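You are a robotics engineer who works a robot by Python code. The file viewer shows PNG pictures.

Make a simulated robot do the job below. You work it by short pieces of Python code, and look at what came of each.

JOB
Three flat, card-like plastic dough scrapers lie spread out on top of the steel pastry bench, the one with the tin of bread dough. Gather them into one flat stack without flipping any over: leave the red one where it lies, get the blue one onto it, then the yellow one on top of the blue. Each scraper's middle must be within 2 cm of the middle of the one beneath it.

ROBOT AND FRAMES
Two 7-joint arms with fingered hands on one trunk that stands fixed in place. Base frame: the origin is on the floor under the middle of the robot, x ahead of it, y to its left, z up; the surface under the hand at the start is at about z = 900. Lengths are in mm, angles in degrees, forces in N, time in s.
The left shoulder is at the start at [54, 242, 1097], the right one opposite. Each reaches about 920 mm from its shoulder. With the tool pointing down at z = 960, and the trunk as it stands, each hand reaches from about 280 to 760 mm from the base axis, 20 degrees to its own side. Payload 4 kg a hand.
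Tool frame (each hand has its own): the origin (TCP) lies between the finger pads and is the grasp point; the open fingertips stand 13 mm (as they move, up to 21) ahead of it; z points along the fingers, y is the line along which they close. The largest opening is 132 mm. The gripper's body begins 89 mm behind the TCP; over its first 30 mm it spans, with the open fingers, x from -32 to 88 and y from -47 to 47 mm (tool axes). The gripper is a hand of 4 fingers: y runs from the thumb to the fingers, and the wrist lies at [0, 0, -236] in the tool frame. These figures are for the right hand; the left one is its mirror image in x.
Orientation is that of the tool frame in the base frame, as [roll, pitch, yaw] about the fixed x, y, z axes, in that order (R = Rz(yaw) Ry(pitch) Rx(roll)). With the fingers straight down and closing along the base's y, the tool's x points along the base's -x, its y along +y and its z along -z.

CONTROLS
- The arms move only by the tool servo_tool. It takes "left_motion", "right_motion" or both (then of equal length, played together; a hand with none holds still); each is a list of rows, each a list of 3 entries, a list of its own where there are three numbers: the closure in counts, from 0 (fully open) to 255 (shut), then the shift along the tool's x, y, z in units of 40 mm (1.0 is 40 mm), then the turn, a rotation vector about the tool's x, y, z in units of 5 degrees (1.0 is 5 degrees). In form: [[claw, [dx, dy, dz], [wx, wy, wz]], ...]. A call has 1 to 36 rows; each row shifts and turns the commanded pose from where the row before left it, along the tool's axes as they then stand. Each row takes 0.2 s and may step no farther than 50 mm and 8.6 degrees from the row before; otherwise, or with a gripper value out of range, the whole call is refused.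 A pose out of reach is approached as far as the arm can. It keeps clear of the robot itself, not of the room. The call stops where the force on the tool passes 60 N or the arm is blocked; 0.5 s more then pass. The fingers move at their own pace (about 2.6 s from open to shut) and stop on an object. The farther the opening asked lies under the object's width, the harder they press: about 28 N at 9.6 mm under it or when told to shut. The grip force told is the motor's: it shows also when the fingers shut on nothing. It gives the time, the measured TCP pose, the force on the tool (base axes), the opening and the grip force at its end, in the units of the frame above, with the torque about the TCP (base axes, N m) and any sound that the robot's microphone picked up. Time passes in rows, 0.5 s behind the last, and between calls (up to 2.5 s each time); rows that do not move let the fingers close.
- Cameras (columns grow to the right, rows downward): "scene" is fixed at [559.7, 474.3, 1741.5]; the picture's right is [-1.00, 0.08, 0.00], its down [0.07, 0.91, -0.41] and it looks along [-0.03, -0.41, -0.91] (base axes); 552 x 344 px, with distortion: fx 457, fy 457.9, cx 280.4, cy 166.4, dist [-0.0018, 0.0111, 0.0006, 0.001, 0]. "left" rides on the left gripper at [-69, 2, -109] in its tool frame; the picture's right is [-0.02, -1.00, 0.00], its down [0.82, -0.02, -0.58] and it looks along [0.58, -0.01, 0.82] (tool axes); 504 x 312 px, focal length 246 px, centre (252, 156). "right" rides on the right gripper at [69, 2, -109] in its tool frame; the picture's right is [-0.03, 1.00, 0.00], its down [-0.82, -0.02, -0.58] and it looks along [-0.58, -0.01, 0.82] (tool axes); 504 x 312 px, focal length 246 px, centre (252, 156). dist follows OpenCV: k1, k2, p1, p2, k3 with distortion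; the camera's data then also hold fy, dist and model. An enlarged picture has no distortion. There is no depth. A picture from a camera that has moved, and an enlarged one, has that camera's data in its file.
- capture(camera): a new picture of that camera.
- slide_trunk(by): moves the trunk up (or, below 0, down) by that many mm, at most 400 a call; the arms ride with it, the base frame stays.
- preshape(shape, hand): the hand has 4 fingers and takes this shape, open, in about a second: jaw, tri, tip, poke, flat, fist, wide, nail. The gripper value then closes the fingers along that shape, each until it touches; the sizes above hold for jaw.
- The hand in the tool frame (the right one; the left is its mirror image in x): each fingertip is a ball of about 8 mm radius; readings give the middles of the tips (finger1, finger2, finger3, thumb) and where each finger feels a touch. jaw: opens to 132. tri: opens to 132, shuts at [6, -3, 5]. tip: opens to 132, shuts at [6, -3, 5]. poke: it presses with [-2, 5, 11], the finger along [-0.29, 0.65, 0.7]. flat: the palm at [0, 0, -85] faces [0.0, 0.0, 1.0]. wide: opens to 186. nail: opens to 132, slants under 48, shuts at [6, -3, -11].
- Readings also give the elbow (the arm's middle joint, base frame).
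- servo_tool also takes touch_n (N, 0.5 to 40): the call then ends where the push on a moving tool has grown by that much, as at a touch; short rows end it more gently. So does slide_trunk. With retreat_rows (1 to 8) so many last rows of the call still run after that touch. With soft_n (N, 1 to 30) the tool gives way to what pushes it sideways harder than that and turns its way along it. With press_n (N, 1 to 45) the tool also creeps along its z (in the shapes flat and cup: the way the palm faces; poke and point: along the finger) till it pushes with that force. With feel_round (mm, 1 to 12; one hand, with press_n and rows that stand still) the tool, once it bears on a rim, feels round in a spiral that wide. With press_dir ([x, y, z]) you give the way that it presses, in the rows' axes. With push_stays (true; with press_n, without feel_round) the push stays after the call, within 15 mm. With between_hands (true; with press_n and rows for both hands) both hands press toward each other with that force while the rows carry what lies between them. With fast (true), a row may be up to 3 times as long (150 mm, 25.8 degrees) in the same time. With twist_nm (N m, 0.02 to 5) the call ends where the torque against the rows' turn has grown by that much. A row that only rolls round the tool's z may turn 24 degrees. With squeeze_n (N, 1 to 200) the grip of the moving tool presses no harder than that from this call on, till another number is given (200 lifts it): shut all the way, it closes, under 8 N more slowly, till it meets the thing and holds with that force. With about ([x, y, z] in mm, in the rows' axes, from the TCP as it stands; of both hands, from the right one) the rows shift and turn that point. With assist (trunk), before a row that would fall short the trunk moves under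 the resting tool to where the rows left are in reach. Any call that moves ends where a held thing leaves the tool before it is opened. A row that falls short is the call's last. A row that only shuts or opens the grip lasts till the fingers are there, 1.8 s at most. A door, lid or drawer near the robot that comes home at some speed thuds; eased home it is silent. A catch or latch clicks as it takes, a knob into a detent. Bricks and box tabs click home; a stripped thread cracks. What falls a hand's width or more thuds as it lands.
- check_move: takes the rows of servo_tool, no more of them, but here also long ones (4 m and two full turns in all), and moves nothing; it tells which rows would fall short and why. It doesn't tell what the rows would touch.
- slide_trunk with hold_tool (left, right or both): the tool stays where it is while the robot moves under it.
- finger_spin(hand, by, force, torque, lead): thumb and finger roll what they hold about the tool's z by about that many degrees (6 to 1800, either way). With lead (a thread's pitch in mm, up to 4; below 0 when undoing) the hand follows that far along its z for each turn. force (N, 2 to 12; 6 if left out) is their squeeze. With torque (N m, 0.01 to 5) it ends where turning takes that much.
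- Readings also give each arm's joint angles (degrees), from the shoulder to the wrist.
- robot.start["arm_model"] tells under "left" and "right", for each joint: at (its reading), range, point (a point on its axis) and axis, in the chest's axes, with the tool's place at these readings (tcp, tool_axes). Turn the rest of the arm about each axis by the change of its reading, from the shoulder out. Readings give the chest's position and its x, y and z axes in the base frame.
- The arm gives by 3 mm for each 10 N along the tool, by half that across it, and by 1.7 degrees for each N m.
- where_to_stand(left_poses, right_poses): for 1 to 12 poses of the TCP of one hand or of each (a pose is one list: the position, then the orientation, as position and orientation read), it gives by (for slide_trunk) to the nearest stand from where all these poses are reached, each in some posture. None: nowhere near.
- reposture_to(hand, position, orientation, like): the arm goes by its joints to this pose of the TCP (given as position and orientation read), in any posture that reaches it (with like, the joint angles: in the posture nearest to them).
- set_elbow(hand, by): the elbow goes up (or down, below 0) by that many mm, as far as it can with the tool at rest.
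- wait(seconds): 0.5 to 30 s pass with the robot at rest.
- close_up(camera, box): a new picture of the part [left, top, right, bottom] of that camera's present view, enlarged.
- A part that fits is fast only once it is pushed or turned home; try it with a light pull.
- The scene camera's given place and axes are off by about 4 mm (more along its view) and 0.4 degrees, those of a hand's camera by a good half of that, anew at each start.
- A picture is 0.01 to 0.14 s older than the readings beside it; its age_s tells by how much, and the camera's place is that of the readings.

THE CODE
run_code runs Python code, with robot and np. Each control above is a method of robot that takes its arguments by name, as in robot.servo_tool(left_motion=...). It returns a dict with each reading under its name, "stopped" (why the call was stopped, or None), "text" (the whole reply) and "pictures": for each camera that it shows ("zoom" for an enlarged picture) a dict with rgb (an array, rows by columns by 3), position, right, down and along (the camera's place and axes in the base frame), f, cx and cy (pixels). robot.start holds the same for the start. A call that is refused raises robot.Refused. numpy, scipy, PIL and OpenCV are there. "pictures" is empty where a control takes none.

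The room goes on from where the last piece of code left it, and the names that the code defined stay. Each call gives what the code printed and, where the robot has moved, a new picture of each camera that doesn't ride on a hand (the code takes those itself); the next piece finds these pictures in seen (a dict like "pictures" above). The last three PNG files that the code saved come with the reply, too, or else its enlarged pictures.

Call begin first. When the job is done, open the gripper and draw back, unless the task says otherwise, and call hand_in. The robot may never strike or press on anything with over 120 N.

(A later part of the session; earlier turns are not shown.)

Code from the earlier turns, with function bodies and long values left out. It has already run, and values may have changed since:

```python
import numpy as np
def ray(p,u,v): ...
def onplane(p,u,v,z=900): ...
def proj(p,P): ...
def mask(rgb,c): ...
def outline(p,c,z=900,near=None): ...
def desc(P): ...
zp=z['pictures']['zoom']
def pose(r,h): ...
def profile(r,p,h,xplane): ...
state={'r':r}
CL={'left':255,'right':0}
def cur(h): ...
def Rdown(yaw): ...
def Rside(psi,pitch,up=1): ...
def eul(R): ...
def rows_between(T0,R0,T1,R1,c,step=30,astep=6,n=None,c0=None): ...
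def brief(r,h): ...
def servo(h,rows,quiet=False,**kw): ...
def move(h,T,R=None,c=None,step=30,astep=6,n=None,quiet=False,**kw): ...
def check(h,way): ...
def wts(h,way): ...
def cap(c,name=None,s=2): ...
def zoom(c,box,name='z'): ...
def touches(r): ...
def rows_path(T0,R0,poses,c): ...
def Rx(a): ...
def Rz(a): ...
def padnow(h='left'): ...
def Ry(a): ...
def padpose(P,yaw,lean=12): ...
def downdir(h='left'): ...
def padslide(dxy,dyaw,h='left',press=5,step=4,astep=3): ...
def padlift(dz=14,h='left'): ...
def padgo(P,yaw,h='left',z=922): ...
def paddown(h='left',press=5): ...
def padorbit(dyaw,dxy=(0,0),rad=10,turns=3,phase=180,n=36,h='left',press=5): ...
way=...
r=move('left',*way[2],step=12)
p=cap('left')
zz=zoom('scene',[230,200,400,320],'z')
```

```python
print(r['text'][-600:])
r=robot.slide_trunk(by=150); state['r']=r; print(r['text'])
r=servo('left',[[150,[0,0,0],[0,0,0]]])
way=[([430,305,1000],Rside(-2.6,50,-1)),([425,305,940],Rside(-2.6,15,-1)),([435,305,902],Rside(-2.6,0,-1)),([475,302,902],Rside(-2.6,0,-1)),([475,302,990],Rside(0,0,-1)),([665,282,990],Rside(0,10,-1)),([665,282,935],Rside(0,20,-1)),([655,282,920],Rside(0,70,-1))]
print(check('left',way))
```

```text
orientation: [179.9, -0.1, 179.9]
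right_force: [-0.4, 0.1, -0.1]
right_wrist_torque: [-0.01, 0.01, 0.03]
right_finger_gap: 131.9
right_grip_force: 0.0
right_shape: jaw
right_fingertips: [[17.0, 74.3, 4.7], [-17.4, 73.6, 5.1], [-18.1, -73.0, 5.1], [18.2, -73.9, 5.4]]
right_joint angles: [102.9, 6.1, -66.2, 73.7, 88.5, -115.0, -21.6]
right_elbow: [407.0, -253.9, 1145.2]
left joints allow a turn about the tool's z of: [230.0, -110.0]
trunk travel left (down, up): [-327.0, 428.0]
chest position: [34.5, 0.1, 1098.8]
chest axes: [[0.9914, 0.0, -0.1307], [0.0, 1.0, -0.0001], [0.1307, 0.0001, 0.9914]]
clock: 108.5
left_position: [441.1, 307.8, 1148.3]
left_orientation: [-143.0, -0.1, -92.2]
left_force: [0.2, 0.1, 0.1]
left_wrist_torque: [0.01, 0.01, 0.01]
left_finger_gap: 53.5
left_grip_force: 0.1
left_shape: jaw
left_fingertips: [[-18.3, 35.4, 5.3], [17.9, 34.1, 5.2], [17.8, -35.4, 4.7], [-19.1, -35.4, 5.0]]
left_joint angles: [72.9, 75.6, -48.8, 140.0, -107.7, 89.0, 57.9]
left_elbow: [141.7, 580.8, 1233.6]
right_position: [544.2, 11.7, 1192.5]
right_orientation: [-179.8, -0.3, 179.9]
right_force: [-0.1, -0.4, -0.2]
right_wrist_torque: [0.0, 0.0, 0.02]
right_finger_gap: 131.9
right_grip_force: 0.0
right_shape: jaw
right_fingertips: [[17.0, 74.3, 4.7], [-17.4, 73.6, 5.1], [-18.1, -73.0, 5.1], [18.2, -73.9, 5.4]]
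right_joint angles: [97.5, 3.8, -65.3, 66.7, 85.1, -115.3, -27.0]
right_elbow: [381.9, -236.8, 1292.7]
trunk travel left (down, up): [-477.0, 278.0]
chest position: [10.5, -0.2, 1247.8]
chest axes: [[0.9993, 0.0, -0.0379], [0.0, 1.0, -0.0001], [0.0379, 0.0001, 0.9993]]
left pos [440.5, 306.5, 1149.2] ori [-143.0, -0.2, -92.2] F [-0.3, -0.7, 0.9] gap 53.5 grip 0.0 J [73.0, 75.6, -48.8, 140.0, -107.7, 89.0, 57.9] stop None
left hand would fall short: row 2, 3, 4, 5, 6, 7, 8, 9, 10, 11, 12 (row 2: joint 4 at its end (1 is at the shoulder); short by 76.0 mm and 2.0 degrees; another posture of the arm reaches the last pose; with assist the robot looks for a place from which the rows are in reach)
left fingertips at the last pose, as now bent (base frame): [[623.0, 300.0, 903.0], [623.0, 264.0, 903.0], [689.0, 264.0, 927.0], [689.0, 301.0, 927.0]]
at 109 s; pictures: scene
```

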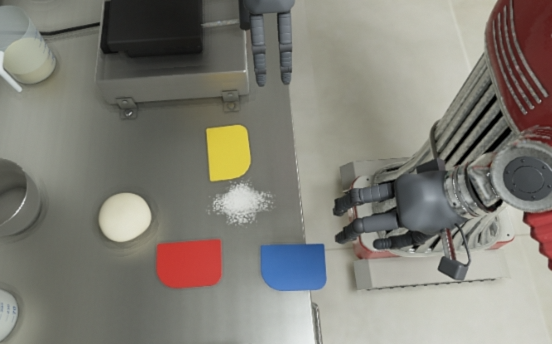

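```python
tail=[([435,305,902],Rside(-2.6,0,-1)),([475,302,902],Rside(-2.6,0,-1)),([475,302,960],Rside(0,0,-1)),([665,282,990],Rside(0,10,-1)),([665,282,935],Rside(0,20,-1)),([655,282,920],Rside(0,70,-1))]
head=[([445,305,990],Rside(-2.6,53,-1)),([430,305,930],Rside(-2.6,35,-1)),([430,305,910],Rside(-2.6,15,-1))]
for k in range(1,len(head+tail)+1):
    print(k,check('left',(head+tail)[:k]).split('\n')[0])
```

```text
1 every row is in reach
2 every row is in reach
3 every row is in reach
4 every row is in reach
5 every row is in reach
6 every row is in reach
7 left hand would fall short: row 9 (row 9: the arm would meet the robot's body; short by 4.0 mm and 0.0 degrees; another posture of the arm reaches the last pose; with assist the robot looks for a place from which the rows are in reach)
8 left hand would fall short: row 9, 10 (row 9: the arm would meet the robot's body; short by 4.0 mm and 0.0 degrees; another posture of the arm reaches the last pose; with assist the robot looks for a place from which the rows are in reach)
9 left hand would fall short: row 9, 10, 11, 12 (row 9: the arm would meet the robot's body; short by 4.0 mm and 0.0 degrees; another posture of the arm reaches the last pose; with assist the robot looks for a place from which the rows are in reach)
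at 109 s; pictures: scene
```

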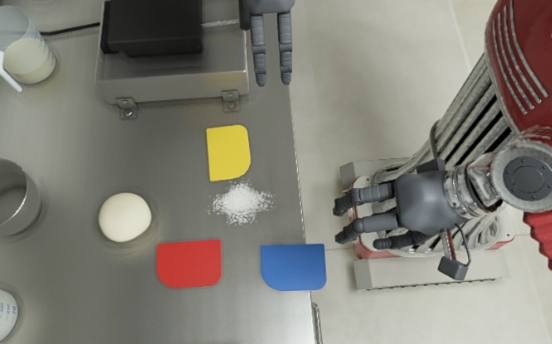

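```python
for w in head: r=move('left',*w)
r=move('left',*tail[0],step=10)
r=move('left',*tail[0],step=10)
print(r['left_elbow'],r['left_fingertips'])
p=cap('left')
zz=zoom('scene',[230,200,400,320],'z')
print(desc(outline(zz,'blue',903)))
```

```text
left pos [442.9, 304.5, 989.1] ori [-143.0, -0.3, -92.6] F [0.2, -0.7, -0.1] gap 53.5 grip 0.0 J [50.9, 77.7, -61.0, 140.7, -136.8, 70.6, 64.3] stop None
left pos [428.8, 305.4, 929.0] ori [-125.4, 0.4, -92.7] F [0.3, 0.8, 0.3] gap 53.7 grip 0.0 J [-17.2, 12.8, 10.3, 141.2, -163.3, 67.9, 1.2] stop None
left pos [432.5, 306.5, 911.6] ori [-105.0, 0.1, -92.7] F [0.0, -0.5, 0.6] gap 53.7 grip 0.0 J [-27.8, 4.8, 12.2, 131.7, -152.0, 29.2, -17.8] stop None
left pos [434.7, 304.8, 902.5] ori [-90.0, -0.2, -92.5] F [-0.4, -0.1, 0.1] gap 53.7 grip 0.1 J [-30.1, 13.7, 3.9, 120.4, -134.2, -2.0, -31.8] stop None
left pos [434.9, 305.0, 902.0] ori [-90.1, 0.3, -92.6] F [0.1, -0.5, -0.7] gap 53.7 grip 0.0 J [-30.1, 13.7, 3.9, 120.3, -134.5, -2.0, -32.0] stop None
[-125.6, 326.8, 942.3] [[-18.3, 35.4, 5.3], [17.9, 34.1, 5.2], [17.8, -35.4, 4.7], [-19.1, -35.4, 5.0]]
{'rect_c': array([522.7, 303.8]), 'size': array([ 84.5, 119.1]), 'ang': 86.8, 'centroid': array([521.3, 302.3]), 'box': [[461.0, 265.0], [580.0, 258.0], [585.0, 343.0], [466.0, 349.0]]}
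at 117 s; pictures: scene, left.png, z.png
```

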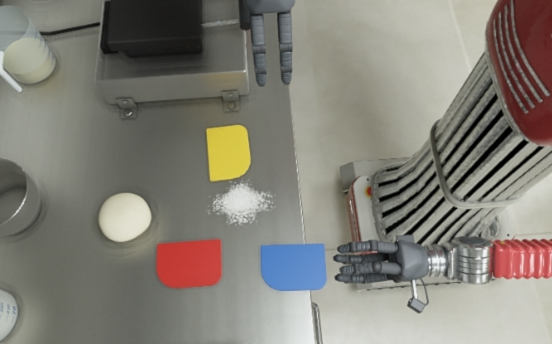

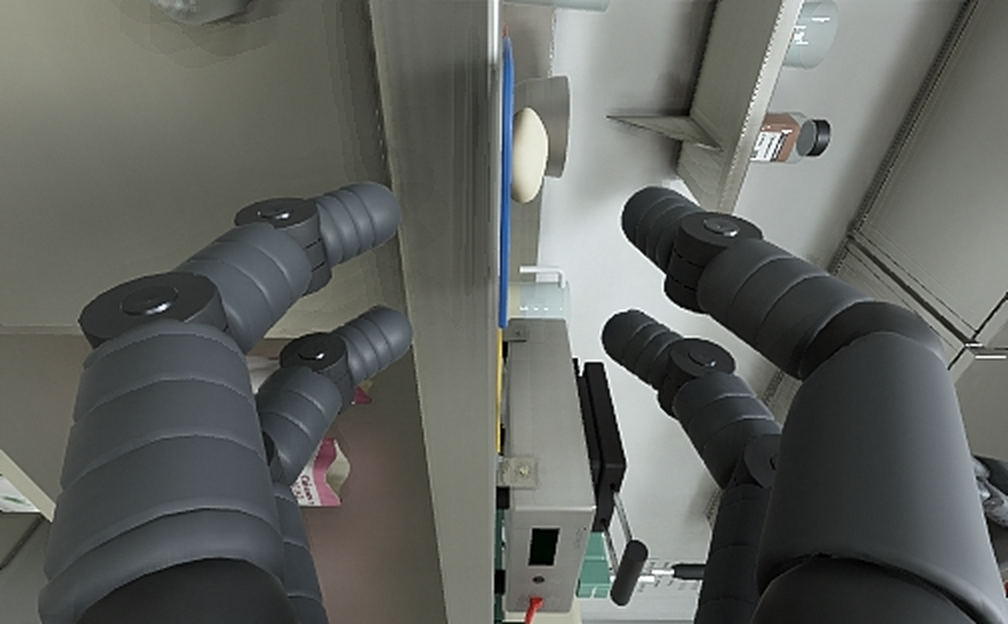

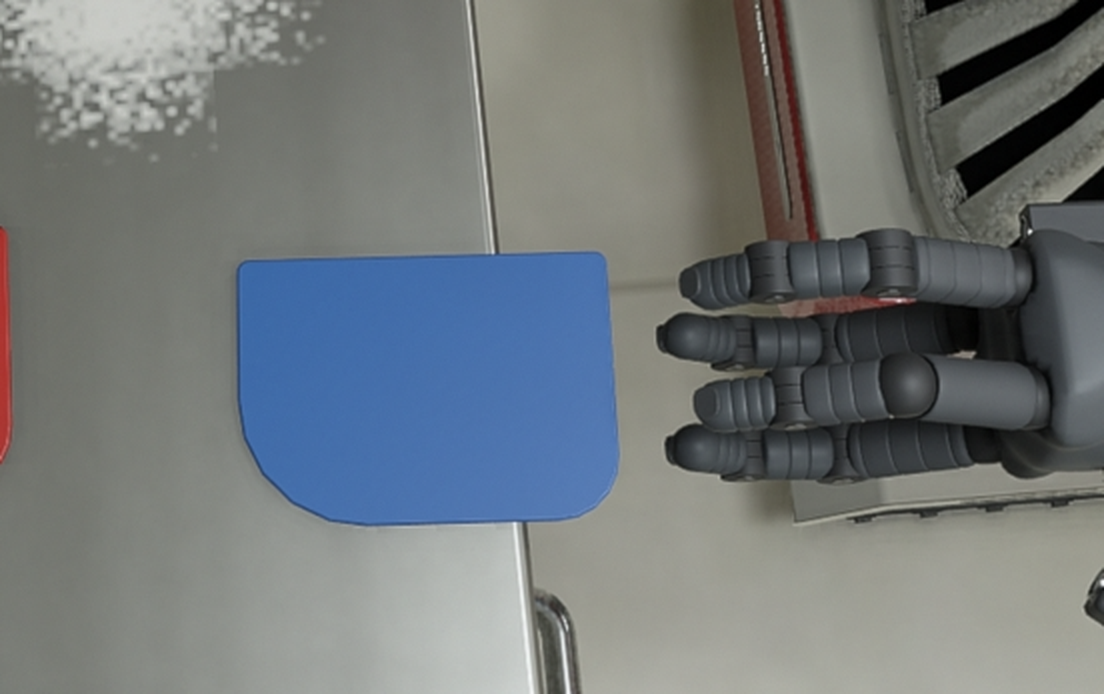

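```python
zz=zoom('left',[190,60,320,140],'z')
m=mask(zz['rgb'],'blue')
for v in (60,150,250):
    us=np.where(m[v])[0]
    d=ray(zz,[us.min(),us.max()],[v,v]); o=zz['position']
    print(us.min(),us.max(),o+d*((468.5-o[0])/d[:,0])[:,None])
r=robot.set_elbow(hand='left',by=70); state['r']=r; brief(r,'left'); print(r['left_elbow'])
tail2=[([473,304,901],Rside(-2.6,0,-1)),([473,304,975],Rside(-2.6,0,-1)),([560,295,985],Rside(0,10,-1)),([665,282,990],Rside(0,20,-1)),([665,282,940],Rside(0,20,-1)),([660,282,925],Rside(0,45,-1)),([655,282,920],Rside(0,75,-1))]
for k in range(1,len(tail2)+1):
    print(k,check('left',tail2[:k]).split('\n')[0])
```

```text
237 255 [[468.5        329.13372055 901.730092  ]
 [468.5        329.19263313 904.3784846 ]]
235 252 [[468.5        314.946352   901.69402244]
 [468.5        315.00592505 904.35018125]]
235 249 [[468.5        296.97786669 902.02119651]
 [468.5        297.03109834 904.37024594]]
left pos [435.6, 305.3, 902.0] ori [-90.0, 0.3, -92.6] F [0.1, 0.9, 0.1] gap 53.7 grip 0.1 J [-24.8, 45.6, -20.6, 120.4, -83.1, -36.3, -65.9] stop None
[-61.0, 487.1, 1011.8]
1 every row is in reach
2 every row is in reach
3 every row is in reach
4 every row is in reach
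5 every row is in reach
6 every row is in reach
7 every row is in reach
at 119 s; pictures: scene, z.png
```

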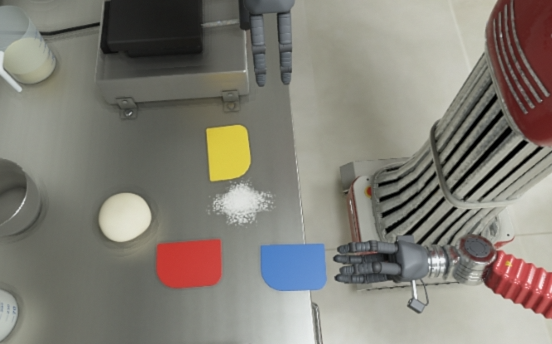

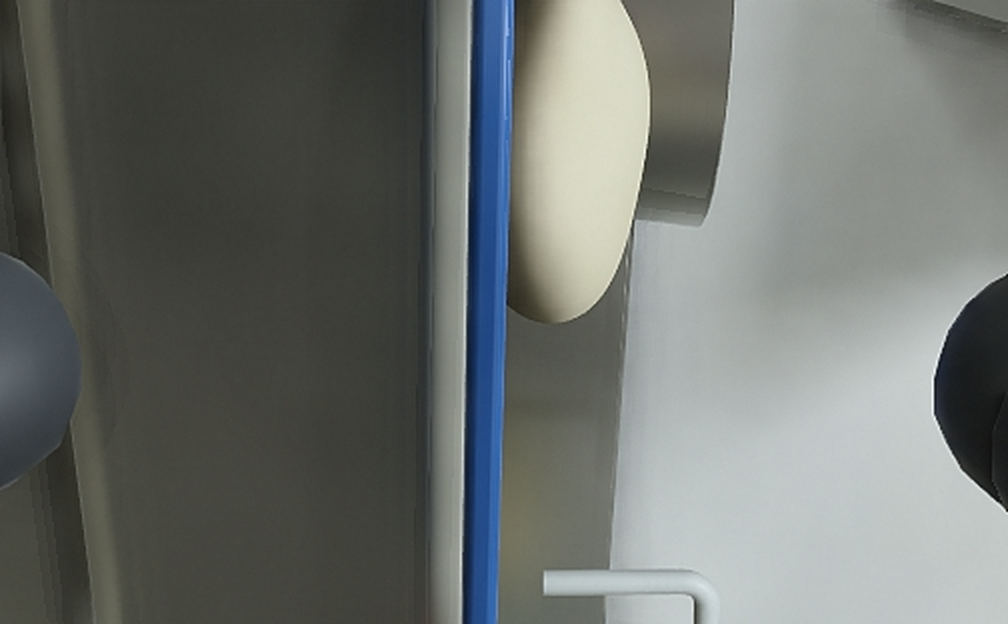

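```python
r=move('left',[473,304,902],Rside(-2.6,0,-1),c=205,step=5,touch_n=5)
r=move('left',[473,304,902],Rside(-2.6,0,-1),c=215,n=2)
p=cap('left')
zz=zoom('scene',[280,230,372,300],'z')
T,R=cur('left')
tips=np.array(r['left_fingertips'])@R.T+T
print(tips.round(1)); print(proj(zz,tips)*2)
```

```text
left pos [472.0, 302.9, 901.6] ori [-90.1, -0.3, -92.5] F [-0.2, 0.2, -0.7] gap 24.7 grip 0.1 J [-17.9, 43.1, -21.6, 116.5, -78.6, -32.9, -69.3] stop None
left pos [473.1, 303.1, 901.9] ori [-89.9, 0.0, -92.8] F [0.3, 0.2, -0.4] gap 19.4 grip 0.0 J [-18.0, 43.4, -21.5, 116.3, -79.5, -32.7, -68.5] stop None
[[479.2 320.  886.3]
 [477.9 285.  885.5]
 [476.7 284.8 917.6]
 [478.2 321.9 918.4]]
[[463.24496318 452.04946548]
 [448.98791736 266.82476635]
 [467.48382867 225.35847056]
 [482.80406822 428.19867243]]
at 122 s; pictures: scene, left.png, z.png
```

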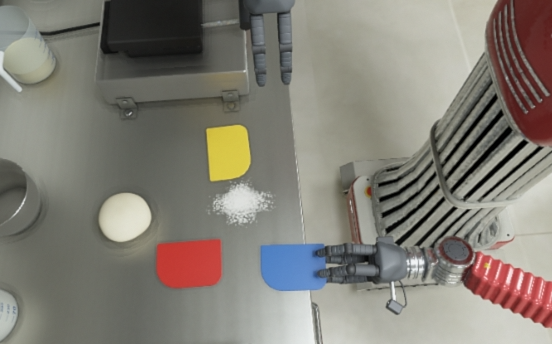

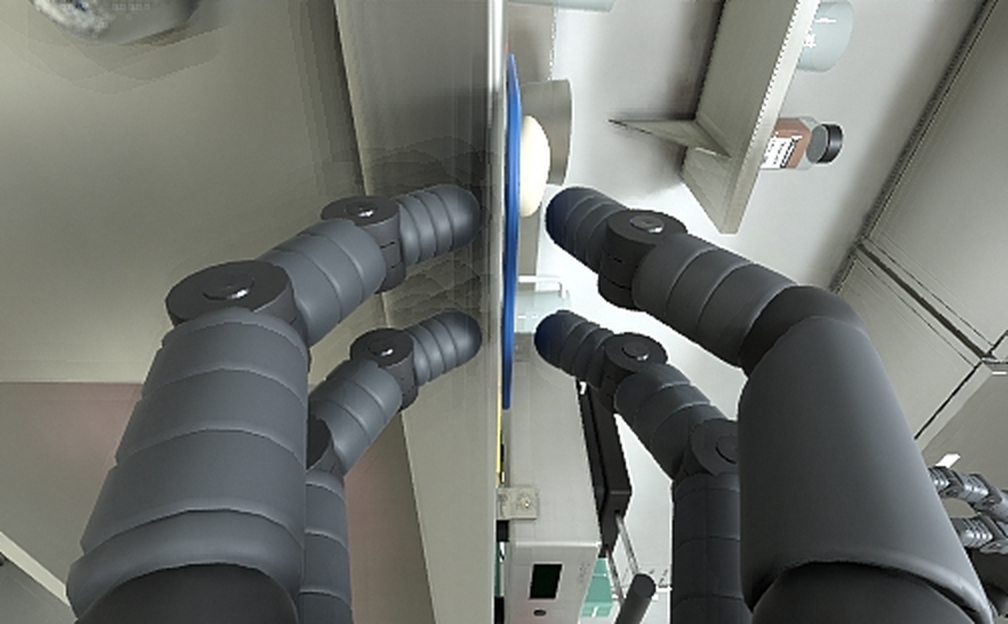

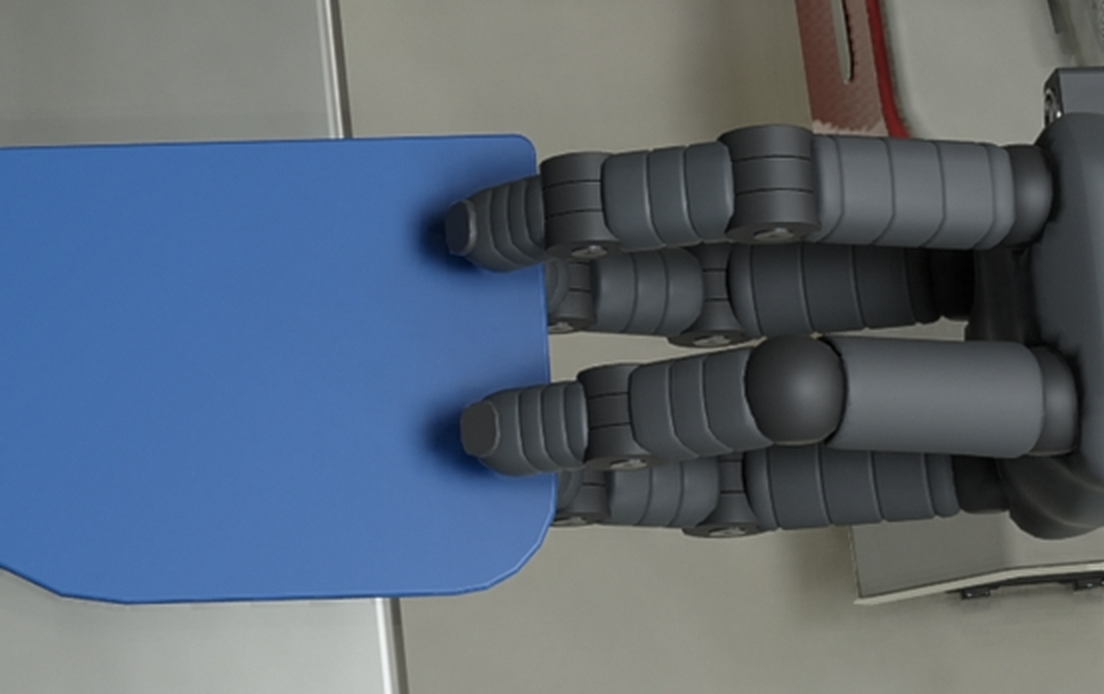

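```python
r=servo('left',[[235,[0,0,0],[0,0,0]],[255,[0,0,0],[0,0,0]],[255,[0,0,0],[0,0,0]],[255,[0,0,0],[0,0,0]]],squeeze_n=14); touches(r); print(r['left_fingertips'])
p=cap('left','l0')
T,R=cur('left')
r=move('left',T+[0,0,25],R,step=5); touches(r); print(r['left_fingertips'])
p=cap('left')
zz=zoom('scene',[230,200,400,320],'z')
```

```text
left pos [472.6, 303.6, 902.5] ori [-89.9, 0.0, -92.8] F [-0.6, 0.1, 0.5] gap 0.0 grip 13.6 J [-18.0, 43.4, -21.4, 116.4, -79.3, -32.7, -68.7] stop None
['left_touch: [[-18.2, 1.5, 5.3], [18.1, 1.6, 5.2], [18.0, -1.1, 4.4], [-19.0, -0.5, 5.0]]']
[[-18.1, 6.9, 4.6], [18.1, 6.6, 4.5], [17.2, -6.0, 5.5], [-18.7, -6.3, 5.1]]
left pos [473.2, 304.1, 929.0] ori [-89.9, -0.1, -92.8] F [0.3, -0.3, -0.5] gap 0.0 grip 14.4 J [-18.5, 45.7, -20.1, 121.1, -71.8, -33.7, -74.9] stop None
['left_touch: [[-18.2, 2.0, 5.0], [17.5, 2.1, 5.0], [17.9, -1.1, 5.7], [-19.1, -1.2, 3.8]]']
[[-18.1, 6.9, 4.6], [18.1, 6.6, 4.5], [17.2, -6.0, 5.5], [-18.7, -6.3, 5.1]]
at 125 s; pictures: scene, l0.png, left.png, z.png
```

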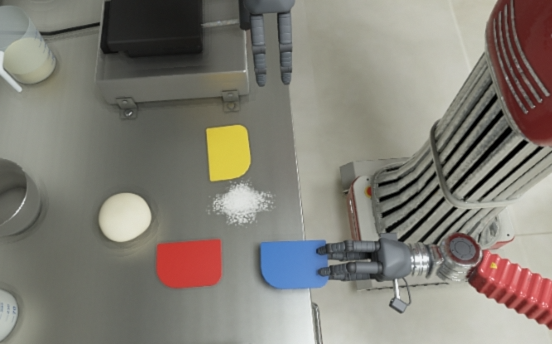

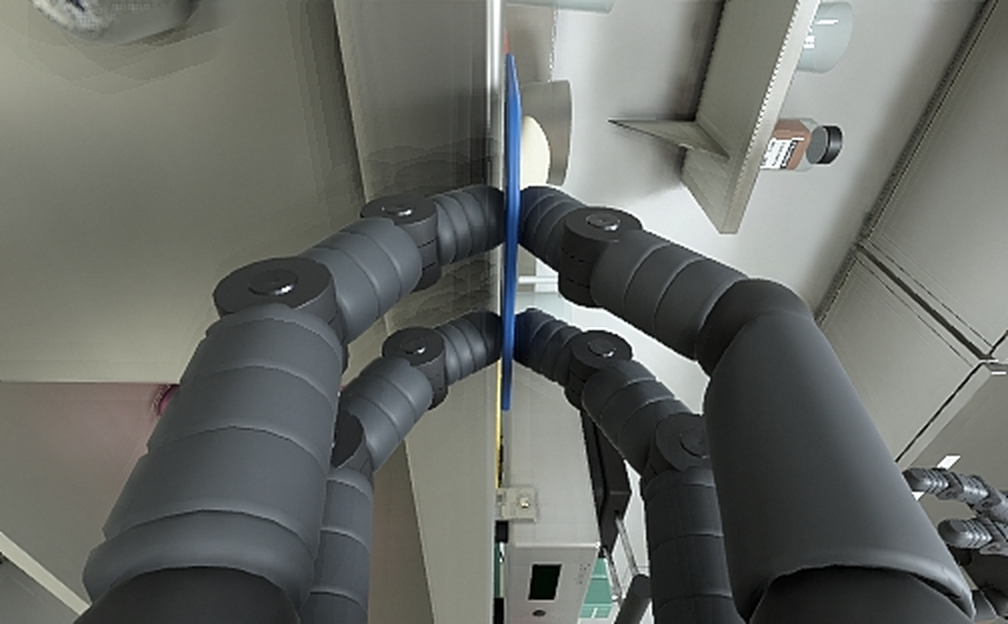

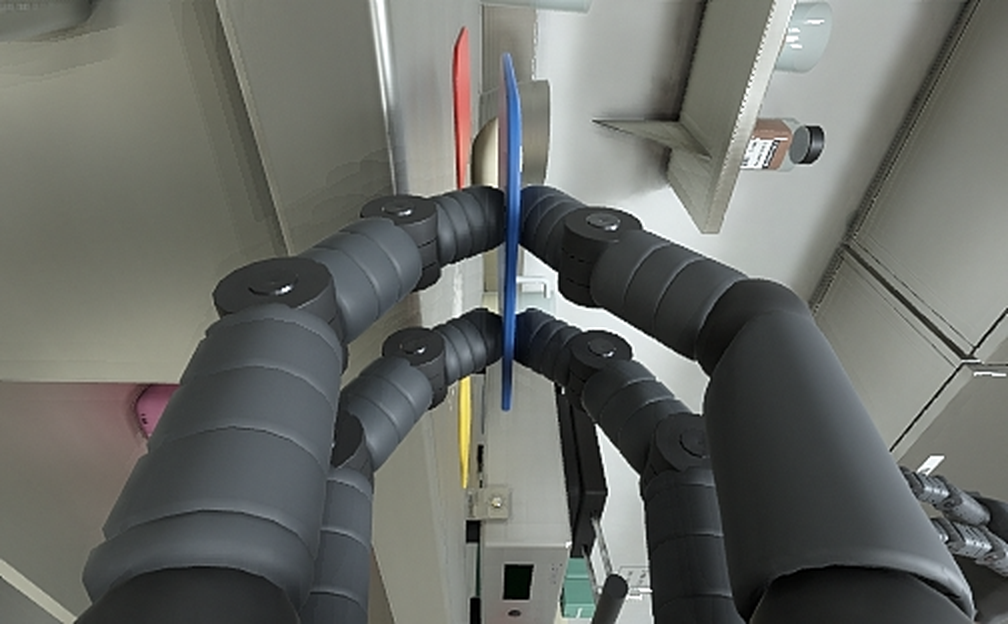

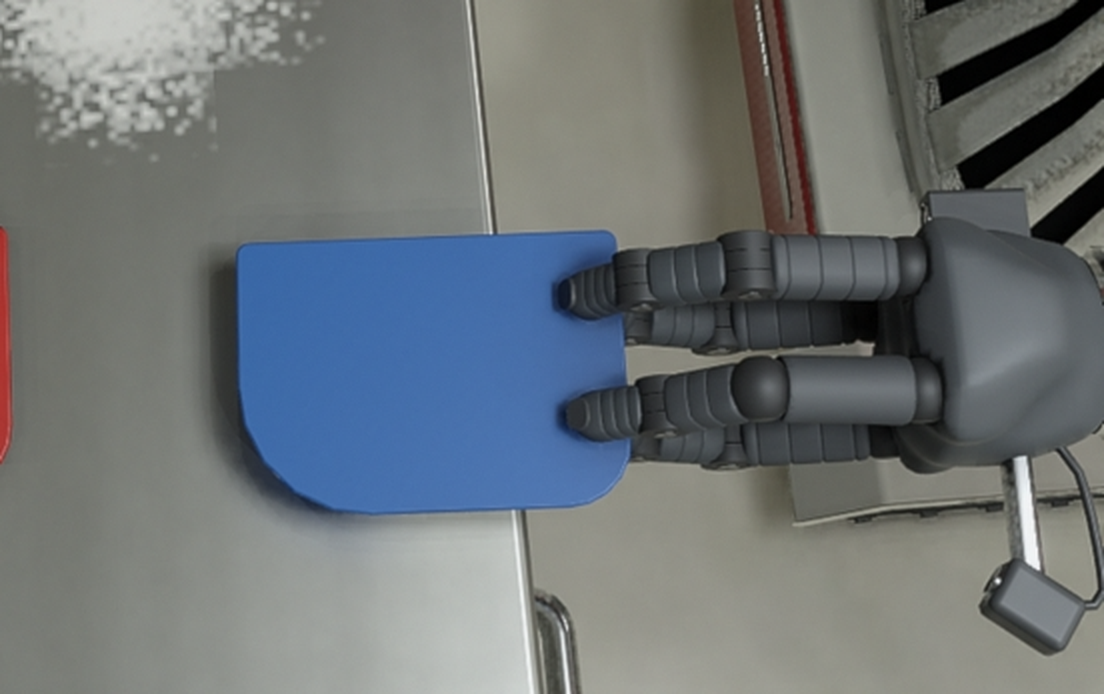

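```python
r=move('left',[473,304,980],Rside(-2.6,0,-1),step=12)
r=move('left',[560,295,988],Rside(0,8,-1),step=14,astep=2)
r=move('left',[672,279.5,975],Rside(0,22,-1),step=14,astep=2)
r=move('left',[672,279.5,962],Rside(0,22,-1),step=4); touches(r)
print(r['left_elbow'])
p=cap('left')
zz=zoom('scene',[130,215,270,305],'z')
```

```text
left pos [473.9, 303.2, 981.2] ori [-89.9, -0.1, -92.8] F [-0.7, 0.5, -0.2] gap 0.0 grip 13.8 J [-17.8, 51.2, -18.8, 129.3, -58.6, -38.0, -84.5] stop None
left pos [561.5, 294.8, 983.2] ori [-98.2, 0.4, -89.9] F [0.1, -0.3, 0.0] gap 0.0 grip 13.5 J [6.6, 50.4, -30.6, 123.0, -29.5, -45.8, -104.7] stop None
left pos [670.4, 280.8, 978.3] ori [-111.7, -0.1, -90.0] F [-0.5, -0.2, -0.4] gap 0.0 grip 13.9 J [33.8, 44.7, -42.4, 105.7, 1.2, -50.4, -122.4] stop None
left pos [670.8, 278.7, 961.2] ori [-112.2, -0.1, -90.0] F [-0.3, -0.7, -1.1] gap 0.0 grip 13.9 J [32.9, 43.8, -42.9, 104.0, -0.3, -49.2, -121.7] stop None
['left_touch: [[-17.9, 1.4, 5.4], [17.9, 2.4, 4.4], [18.6, -1.1, 3.9], [-18.7, -1.1, 3.8]]']
[187.9, 469.3, 1032.4]
at 131 s; pictures: scene, left.png, z.png
```

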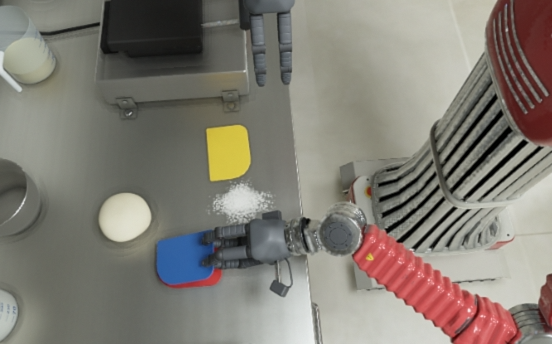

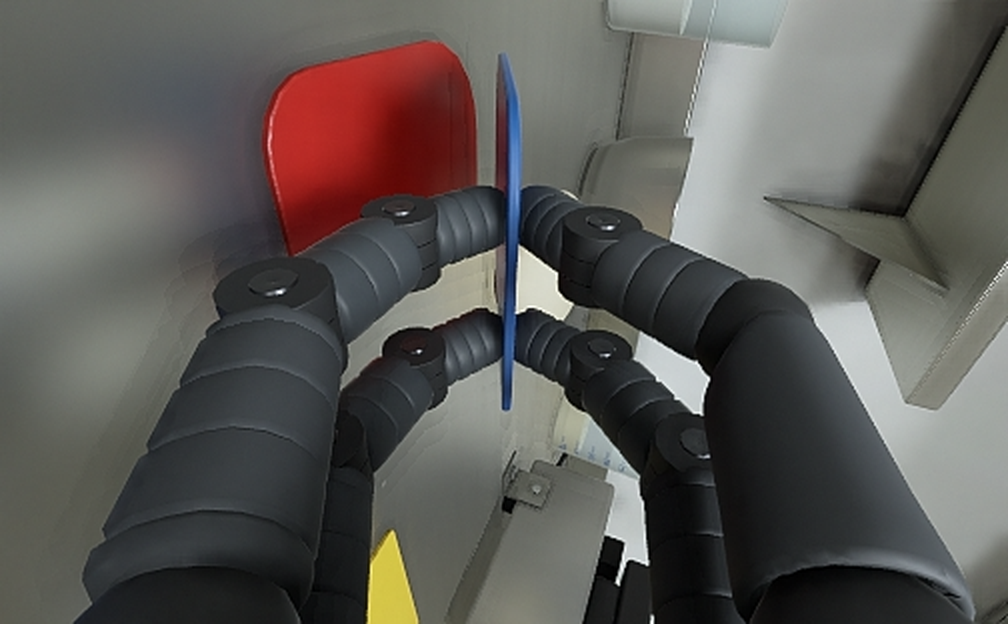

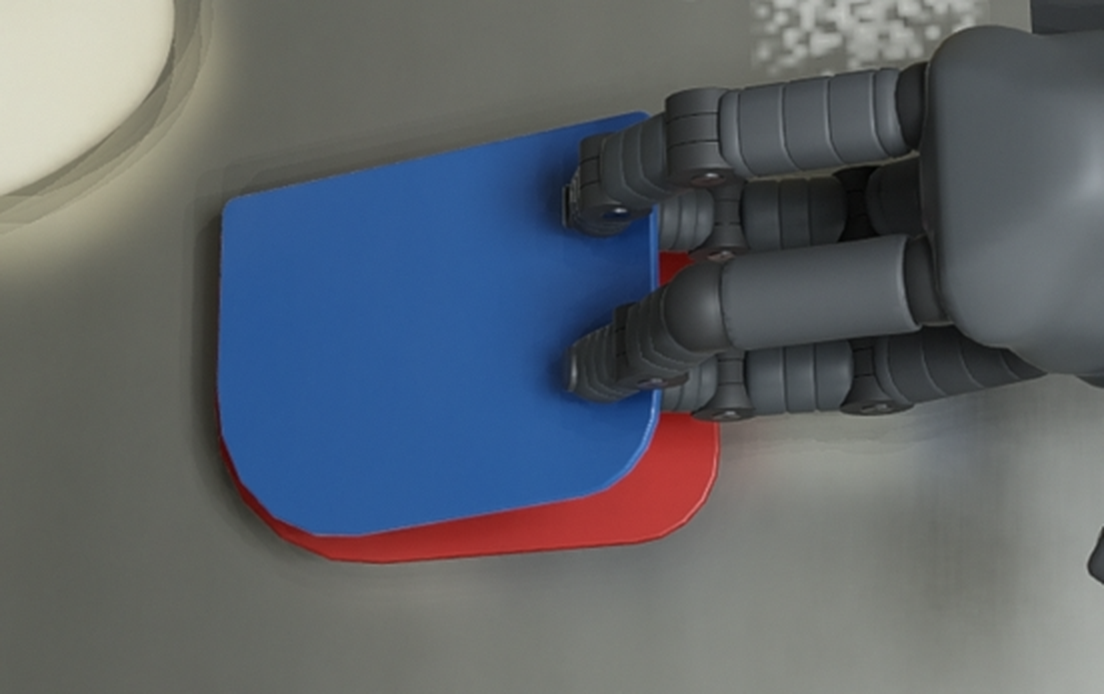

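```python
r=move('left',[671.5,279.5,949],Rside(0,22,-1),step=2,touch_n=4); touches(r)
p=cap('left')
z1=zoom('left',[190,10,320,110],'z1')
zz=zoom('scene',[130,215,270,305],'z')
```

```text
left pos [671.5, 279.6, 949.4] ori [-111.8, -0.1, -89.9] F [-0.1, -1.0, -0.3] gap 0.0 grip 14.1 J [31.7, 43.2, -42.9, 102.6, -2.5, -47.3, -120.5] stop None
['left_touch: [[-18.2, 2.5, 4.8], [18.0, 1.4, 4.8], [18.2, -2.2, 3.7], [-19.7, -0.1, 4.6]]']
at 133 s; pictures: scene, left.png, z1.png, z.png
```

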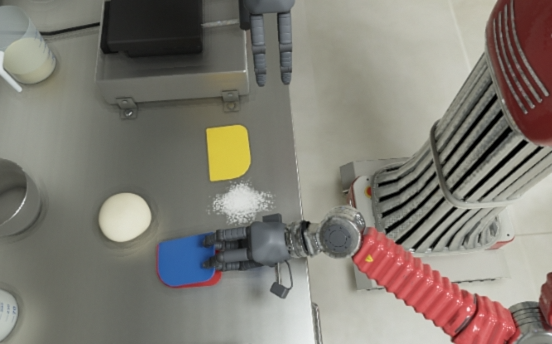

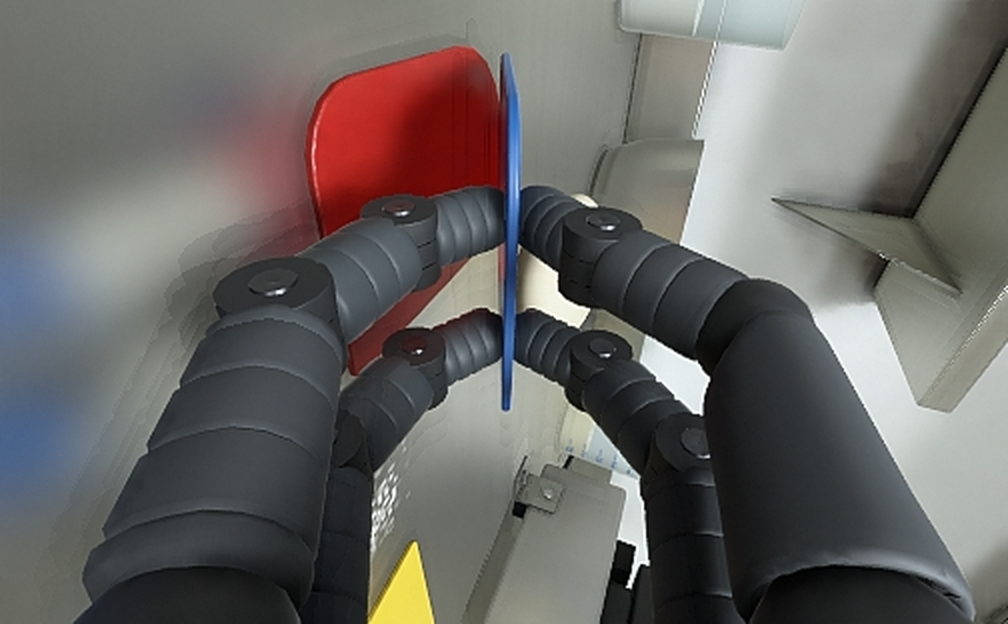

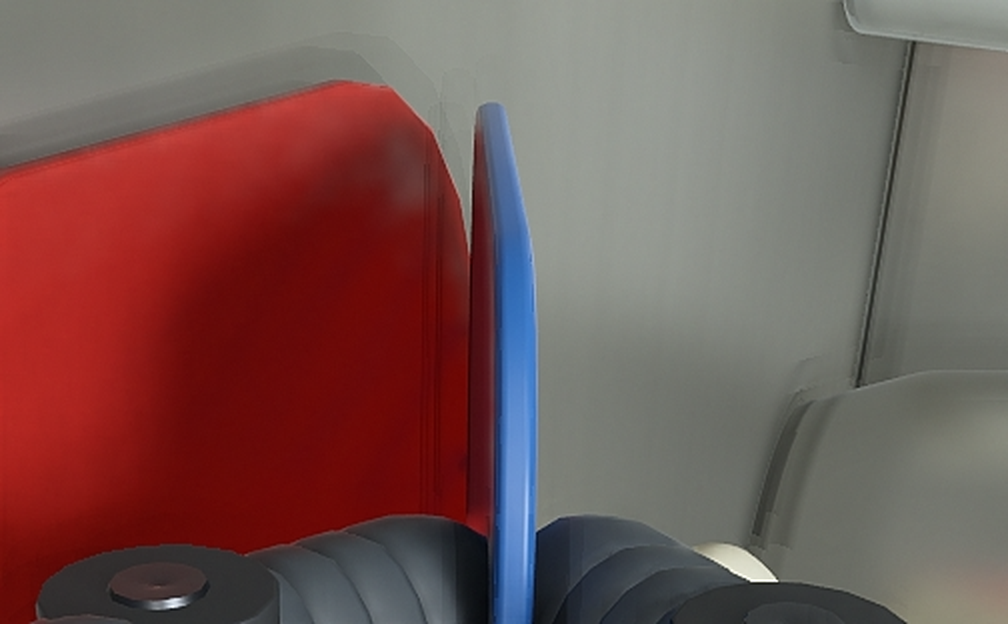

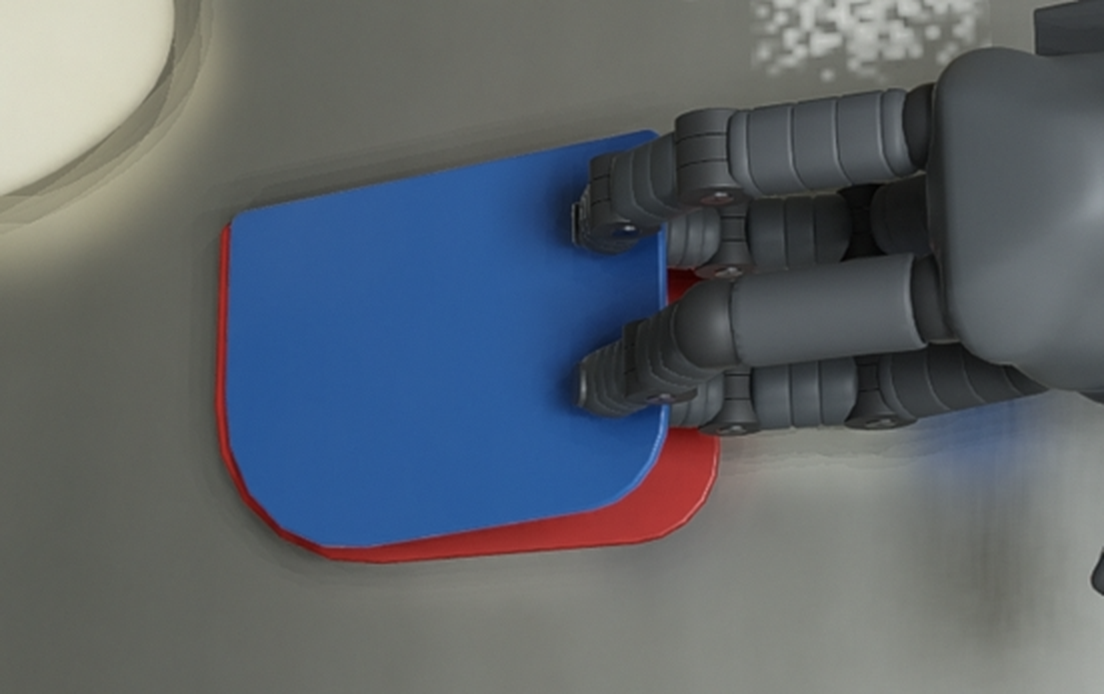

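```python
def yc(c): return 8+0.258*(255-c) if c<250 else 6.7
def slant(c): return np.interp(c,[0,90,190,255],[3,18,35,40])
def Anow(h='left'):
    T,R=cur(h); return T+R@np.array([0,yc(CL[h]),5])
def Amodel(thc,thh,c,d0=9.5,phi0=-42):
    # position of lower ball relative to the far edge (forward, up)
    t=np.radians(thc); E=120*np.array([-np.cos(t),np.sin(t)])
    beta=thh-slant(c); rel=beta-thc
    if rel<=0:
        d=d0-7*np.radians(rel-phi0); b=t
    else:
        d=d0-7*np.radians(-phi0); b=np.radians(beta)
    return E+d*np.array([np.cos(b),-np.sin(b)])-7*np.array([np.sin(b),np.cos(b)])
def release_path(psi,thh0=22,thc0=24,thh1=70,thc1=9.5,c1=140,n=18):
    A0=Anow(); m0=Amodel(thc0,thh0,255); fw=np.array([np.cos(np.radians(psi)),np.sin(np.radians(psi)),0])
    poses=[];cs=[]
    seq=[(thc0,thh0,c) for c in (243,235,227,219)]+[(thc0+(thc1-thc0)*s,thh0+(thh1-thh0)*s,219+(c1-219)*s) for s in np.arange(1,n+1)/n]
    for thc,thh,c in seq:
        m=Amodel(thc,thh,c)-m0
        A=A0+fw*m[0]+np.array([0,0,m[1]]); R=Rside(psi,thh,-1)
        poses.append((A-R@np.array([0,yc(c),5]),R)); cs.append(round(c))
    return poses,cs,A
print(Anow())
poses,cs,Aend=release_path(0)
print(Aend)
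T0,R0=cur('left')
rows=rows_path(T0,R0,poses,cs)
txt=robot.check_move(left_motion=rows)['text']; print(txt)
if txt.startswith('every'):
    r=servo('left',rows[:13]); touches(r); print(Anow())
    p=cap('left')
    zz=zoom('scene',[130,215,270,305],'z')
```

```text
[673.65428596 279.58966169 941.32231809]
[657.44442754 279.58966169 914.49359267]
every row is in reach
left fingertips at the last pose, as now bent (base frame): [[686.0, 298.0, 925.0], [687.0, 262.0, 925.0], [699.0, 262.0, 929.0], [699.0, 299.0, 929.0]]
left pos [681.9, 280.4, 952.1] ori [-136.0, 0.4, -90.1] F [-1.1, 0.1, 0.5] gap 38.8 grip 0.1 J [49.3, 41.8, -48.6, 95.1, 31.5, -66.8, -138.1] stop None
[]
[665.69964831 280.58602102 929.50494521]
at 136 s; pictures: scene, left.png, z.png
```

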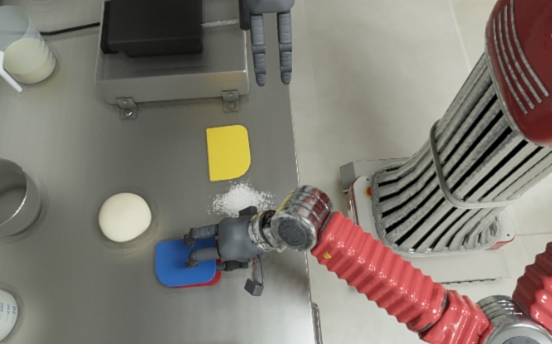

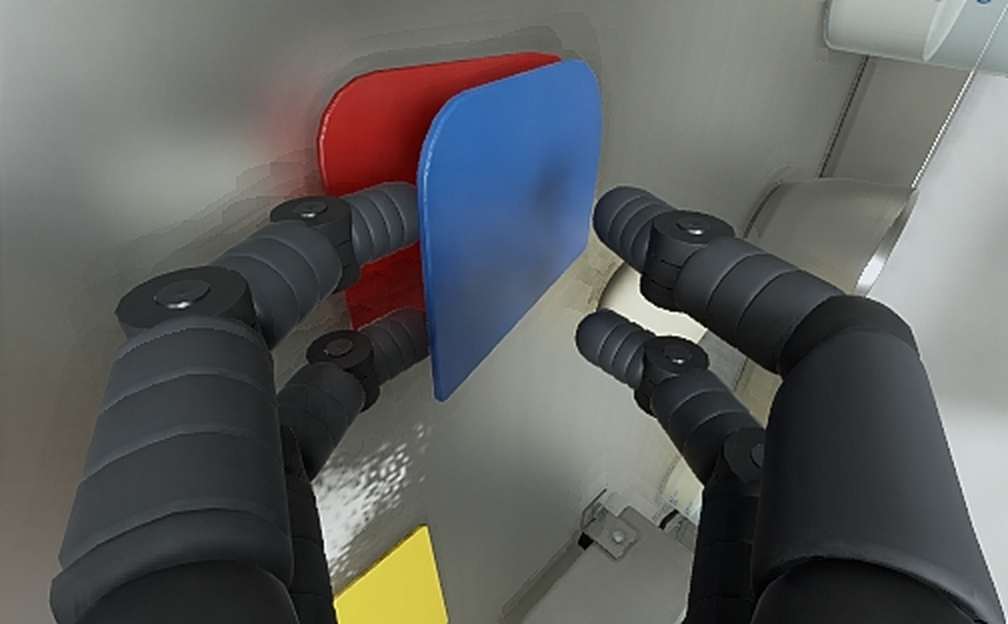

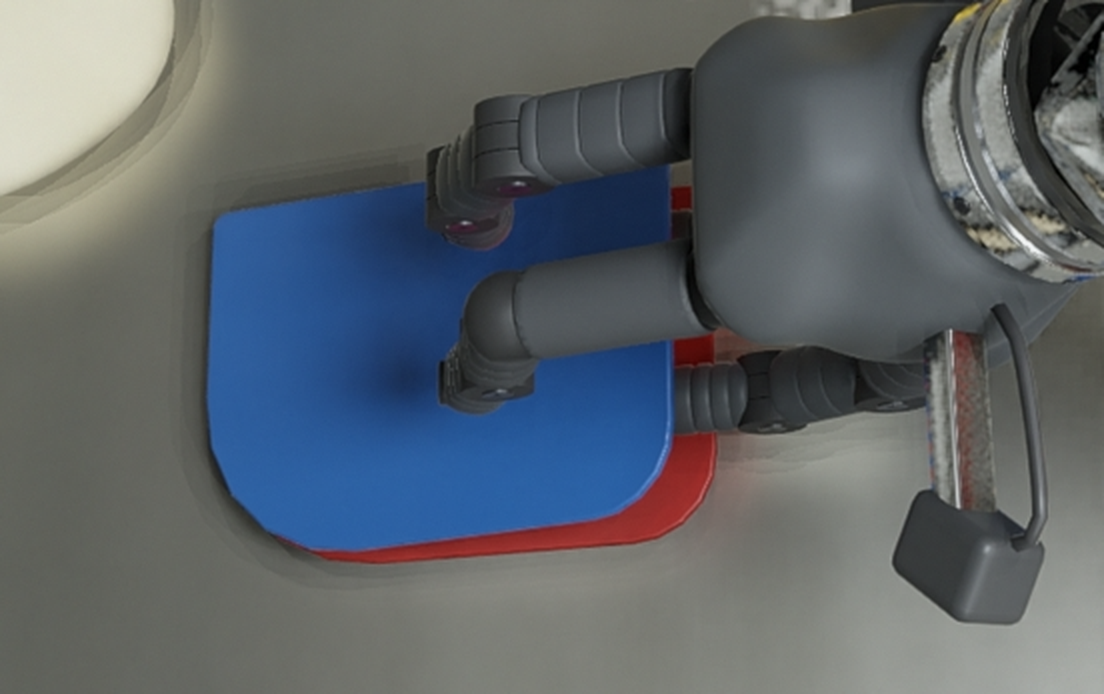

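```python
r=servo('left',rows[13:]); touches(r); print(Anow())
p=cap('left')
zz=zoom('scene',[130,215,270,305],'z')
```

```text
left pos [692.7, 280.6, 932.2] ori [-160.1, 0.2, -90.1] F [-1.1, 0.3, 0.2] gap 59.3 grip 0.1 J [61.9, 31.1, -50.1, 70.9, 48.6, -83.7, -153.1] stop None
[]
[658.98140212 280.72001877 914.67656847]
at 138 s; pictures: scene, left.png, z.png
```

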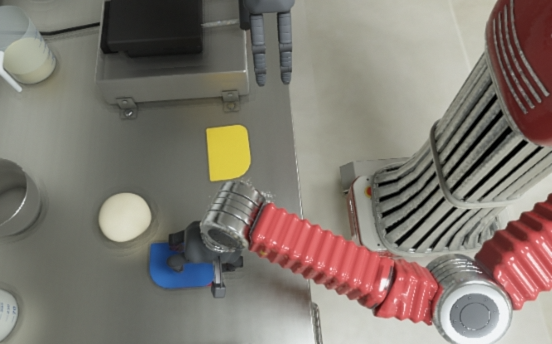

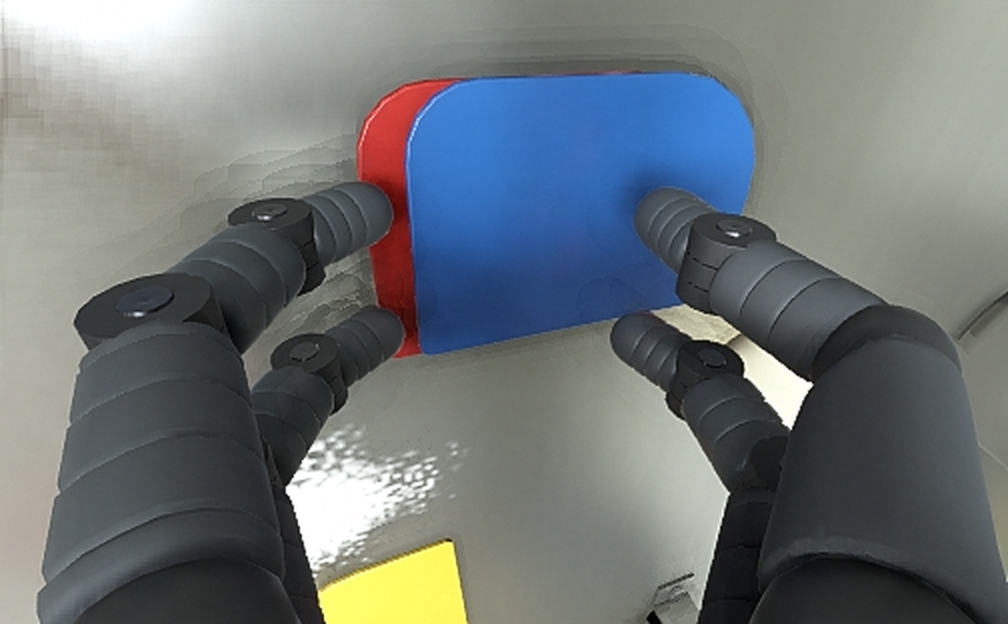

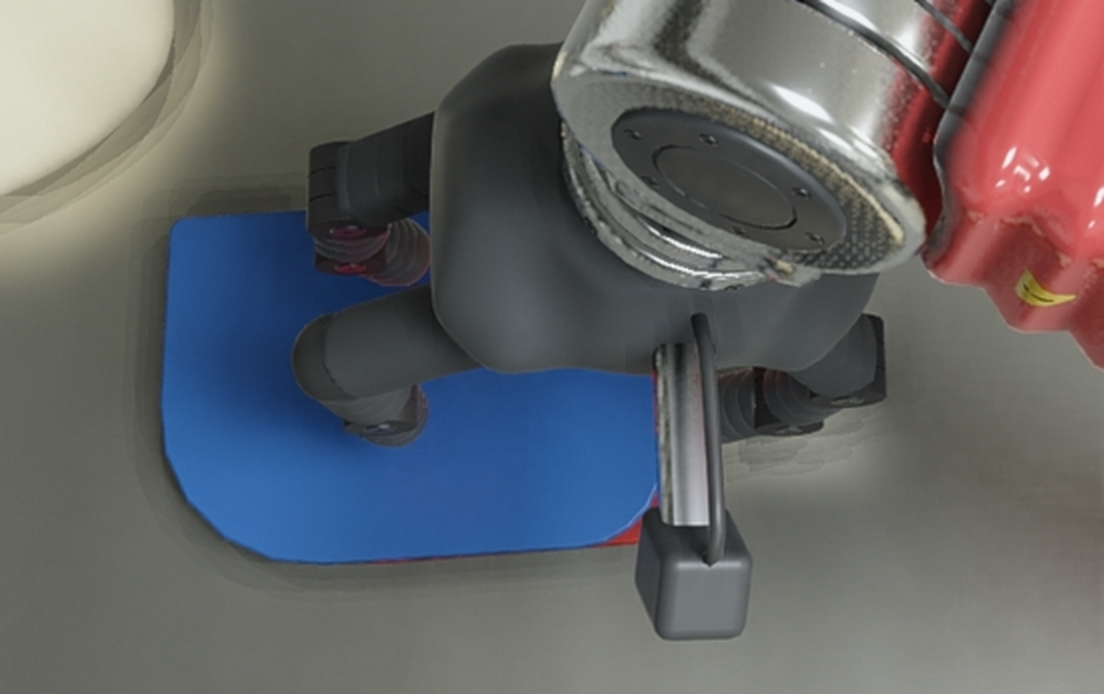

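```python
T,R=cur('left')
r=move('left',T+[-3,0,40],R,step=8)
p=cap('left')
r=move('left',[600,330,1020],Rside(0,65,-1),step=20)
zz=zoom('scene',[130,215,270,305],'z')
print('blue',desc(outline(zz,'blue',904.4)))
Pr=outline(zz,'red',902.2,near=(660,280)); print('red',Pr[:,0].min(),Pr[:,1].min(),Pr[:,1].max())
Pr0=outline(zp,'red',902.2,near=(700,280)); print('red at start',desc(Pr0))
```

```text
left pos [687.8, 282.3, 973.5] ori [-160.1, 0.3, -90.0] F [-0.8, 0.2, 0.2] gap 59.3 grip 0.1 J [64.5, 32.1, -49.2, 73.7, 50.0, -88.1, -152.3] stop None
left pos [601.1, 327.2, 1016.5] ori [-155.0, -0.2, -90.0] F [0.8, 0.1, -0.3] gap 59.3 grip 0.0 J [56.1, 49.6, -42.8, 101.6, 55.0, -91.0, -144.1] stop None
blue {'rect_c': array([725.6, 282.3]), 'size': array([ 85. , 119.2]), 'ang': 89.0, 'centroid': array([724.2, 280.8]), 'box': [[665.0, 241.0], [784.0, 239.0], [786.0, 324.0], [667.0, 326.0]]}
red 654.0042001919622 240.36238750117718 324.96168141509924
red at start {'rect_c': array([713.6, 282.5]), 'size': array([ 84.9, 119.3]), 'ang': 89.9, 'centroid': array([712.2, 281. ]), 'box': [[654.0, 240.0], [773.0, 240.0], [773.0, 325.0], [654.0, 325.0]]}
at 142 s; pictures: scene, left.png, z.png
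```

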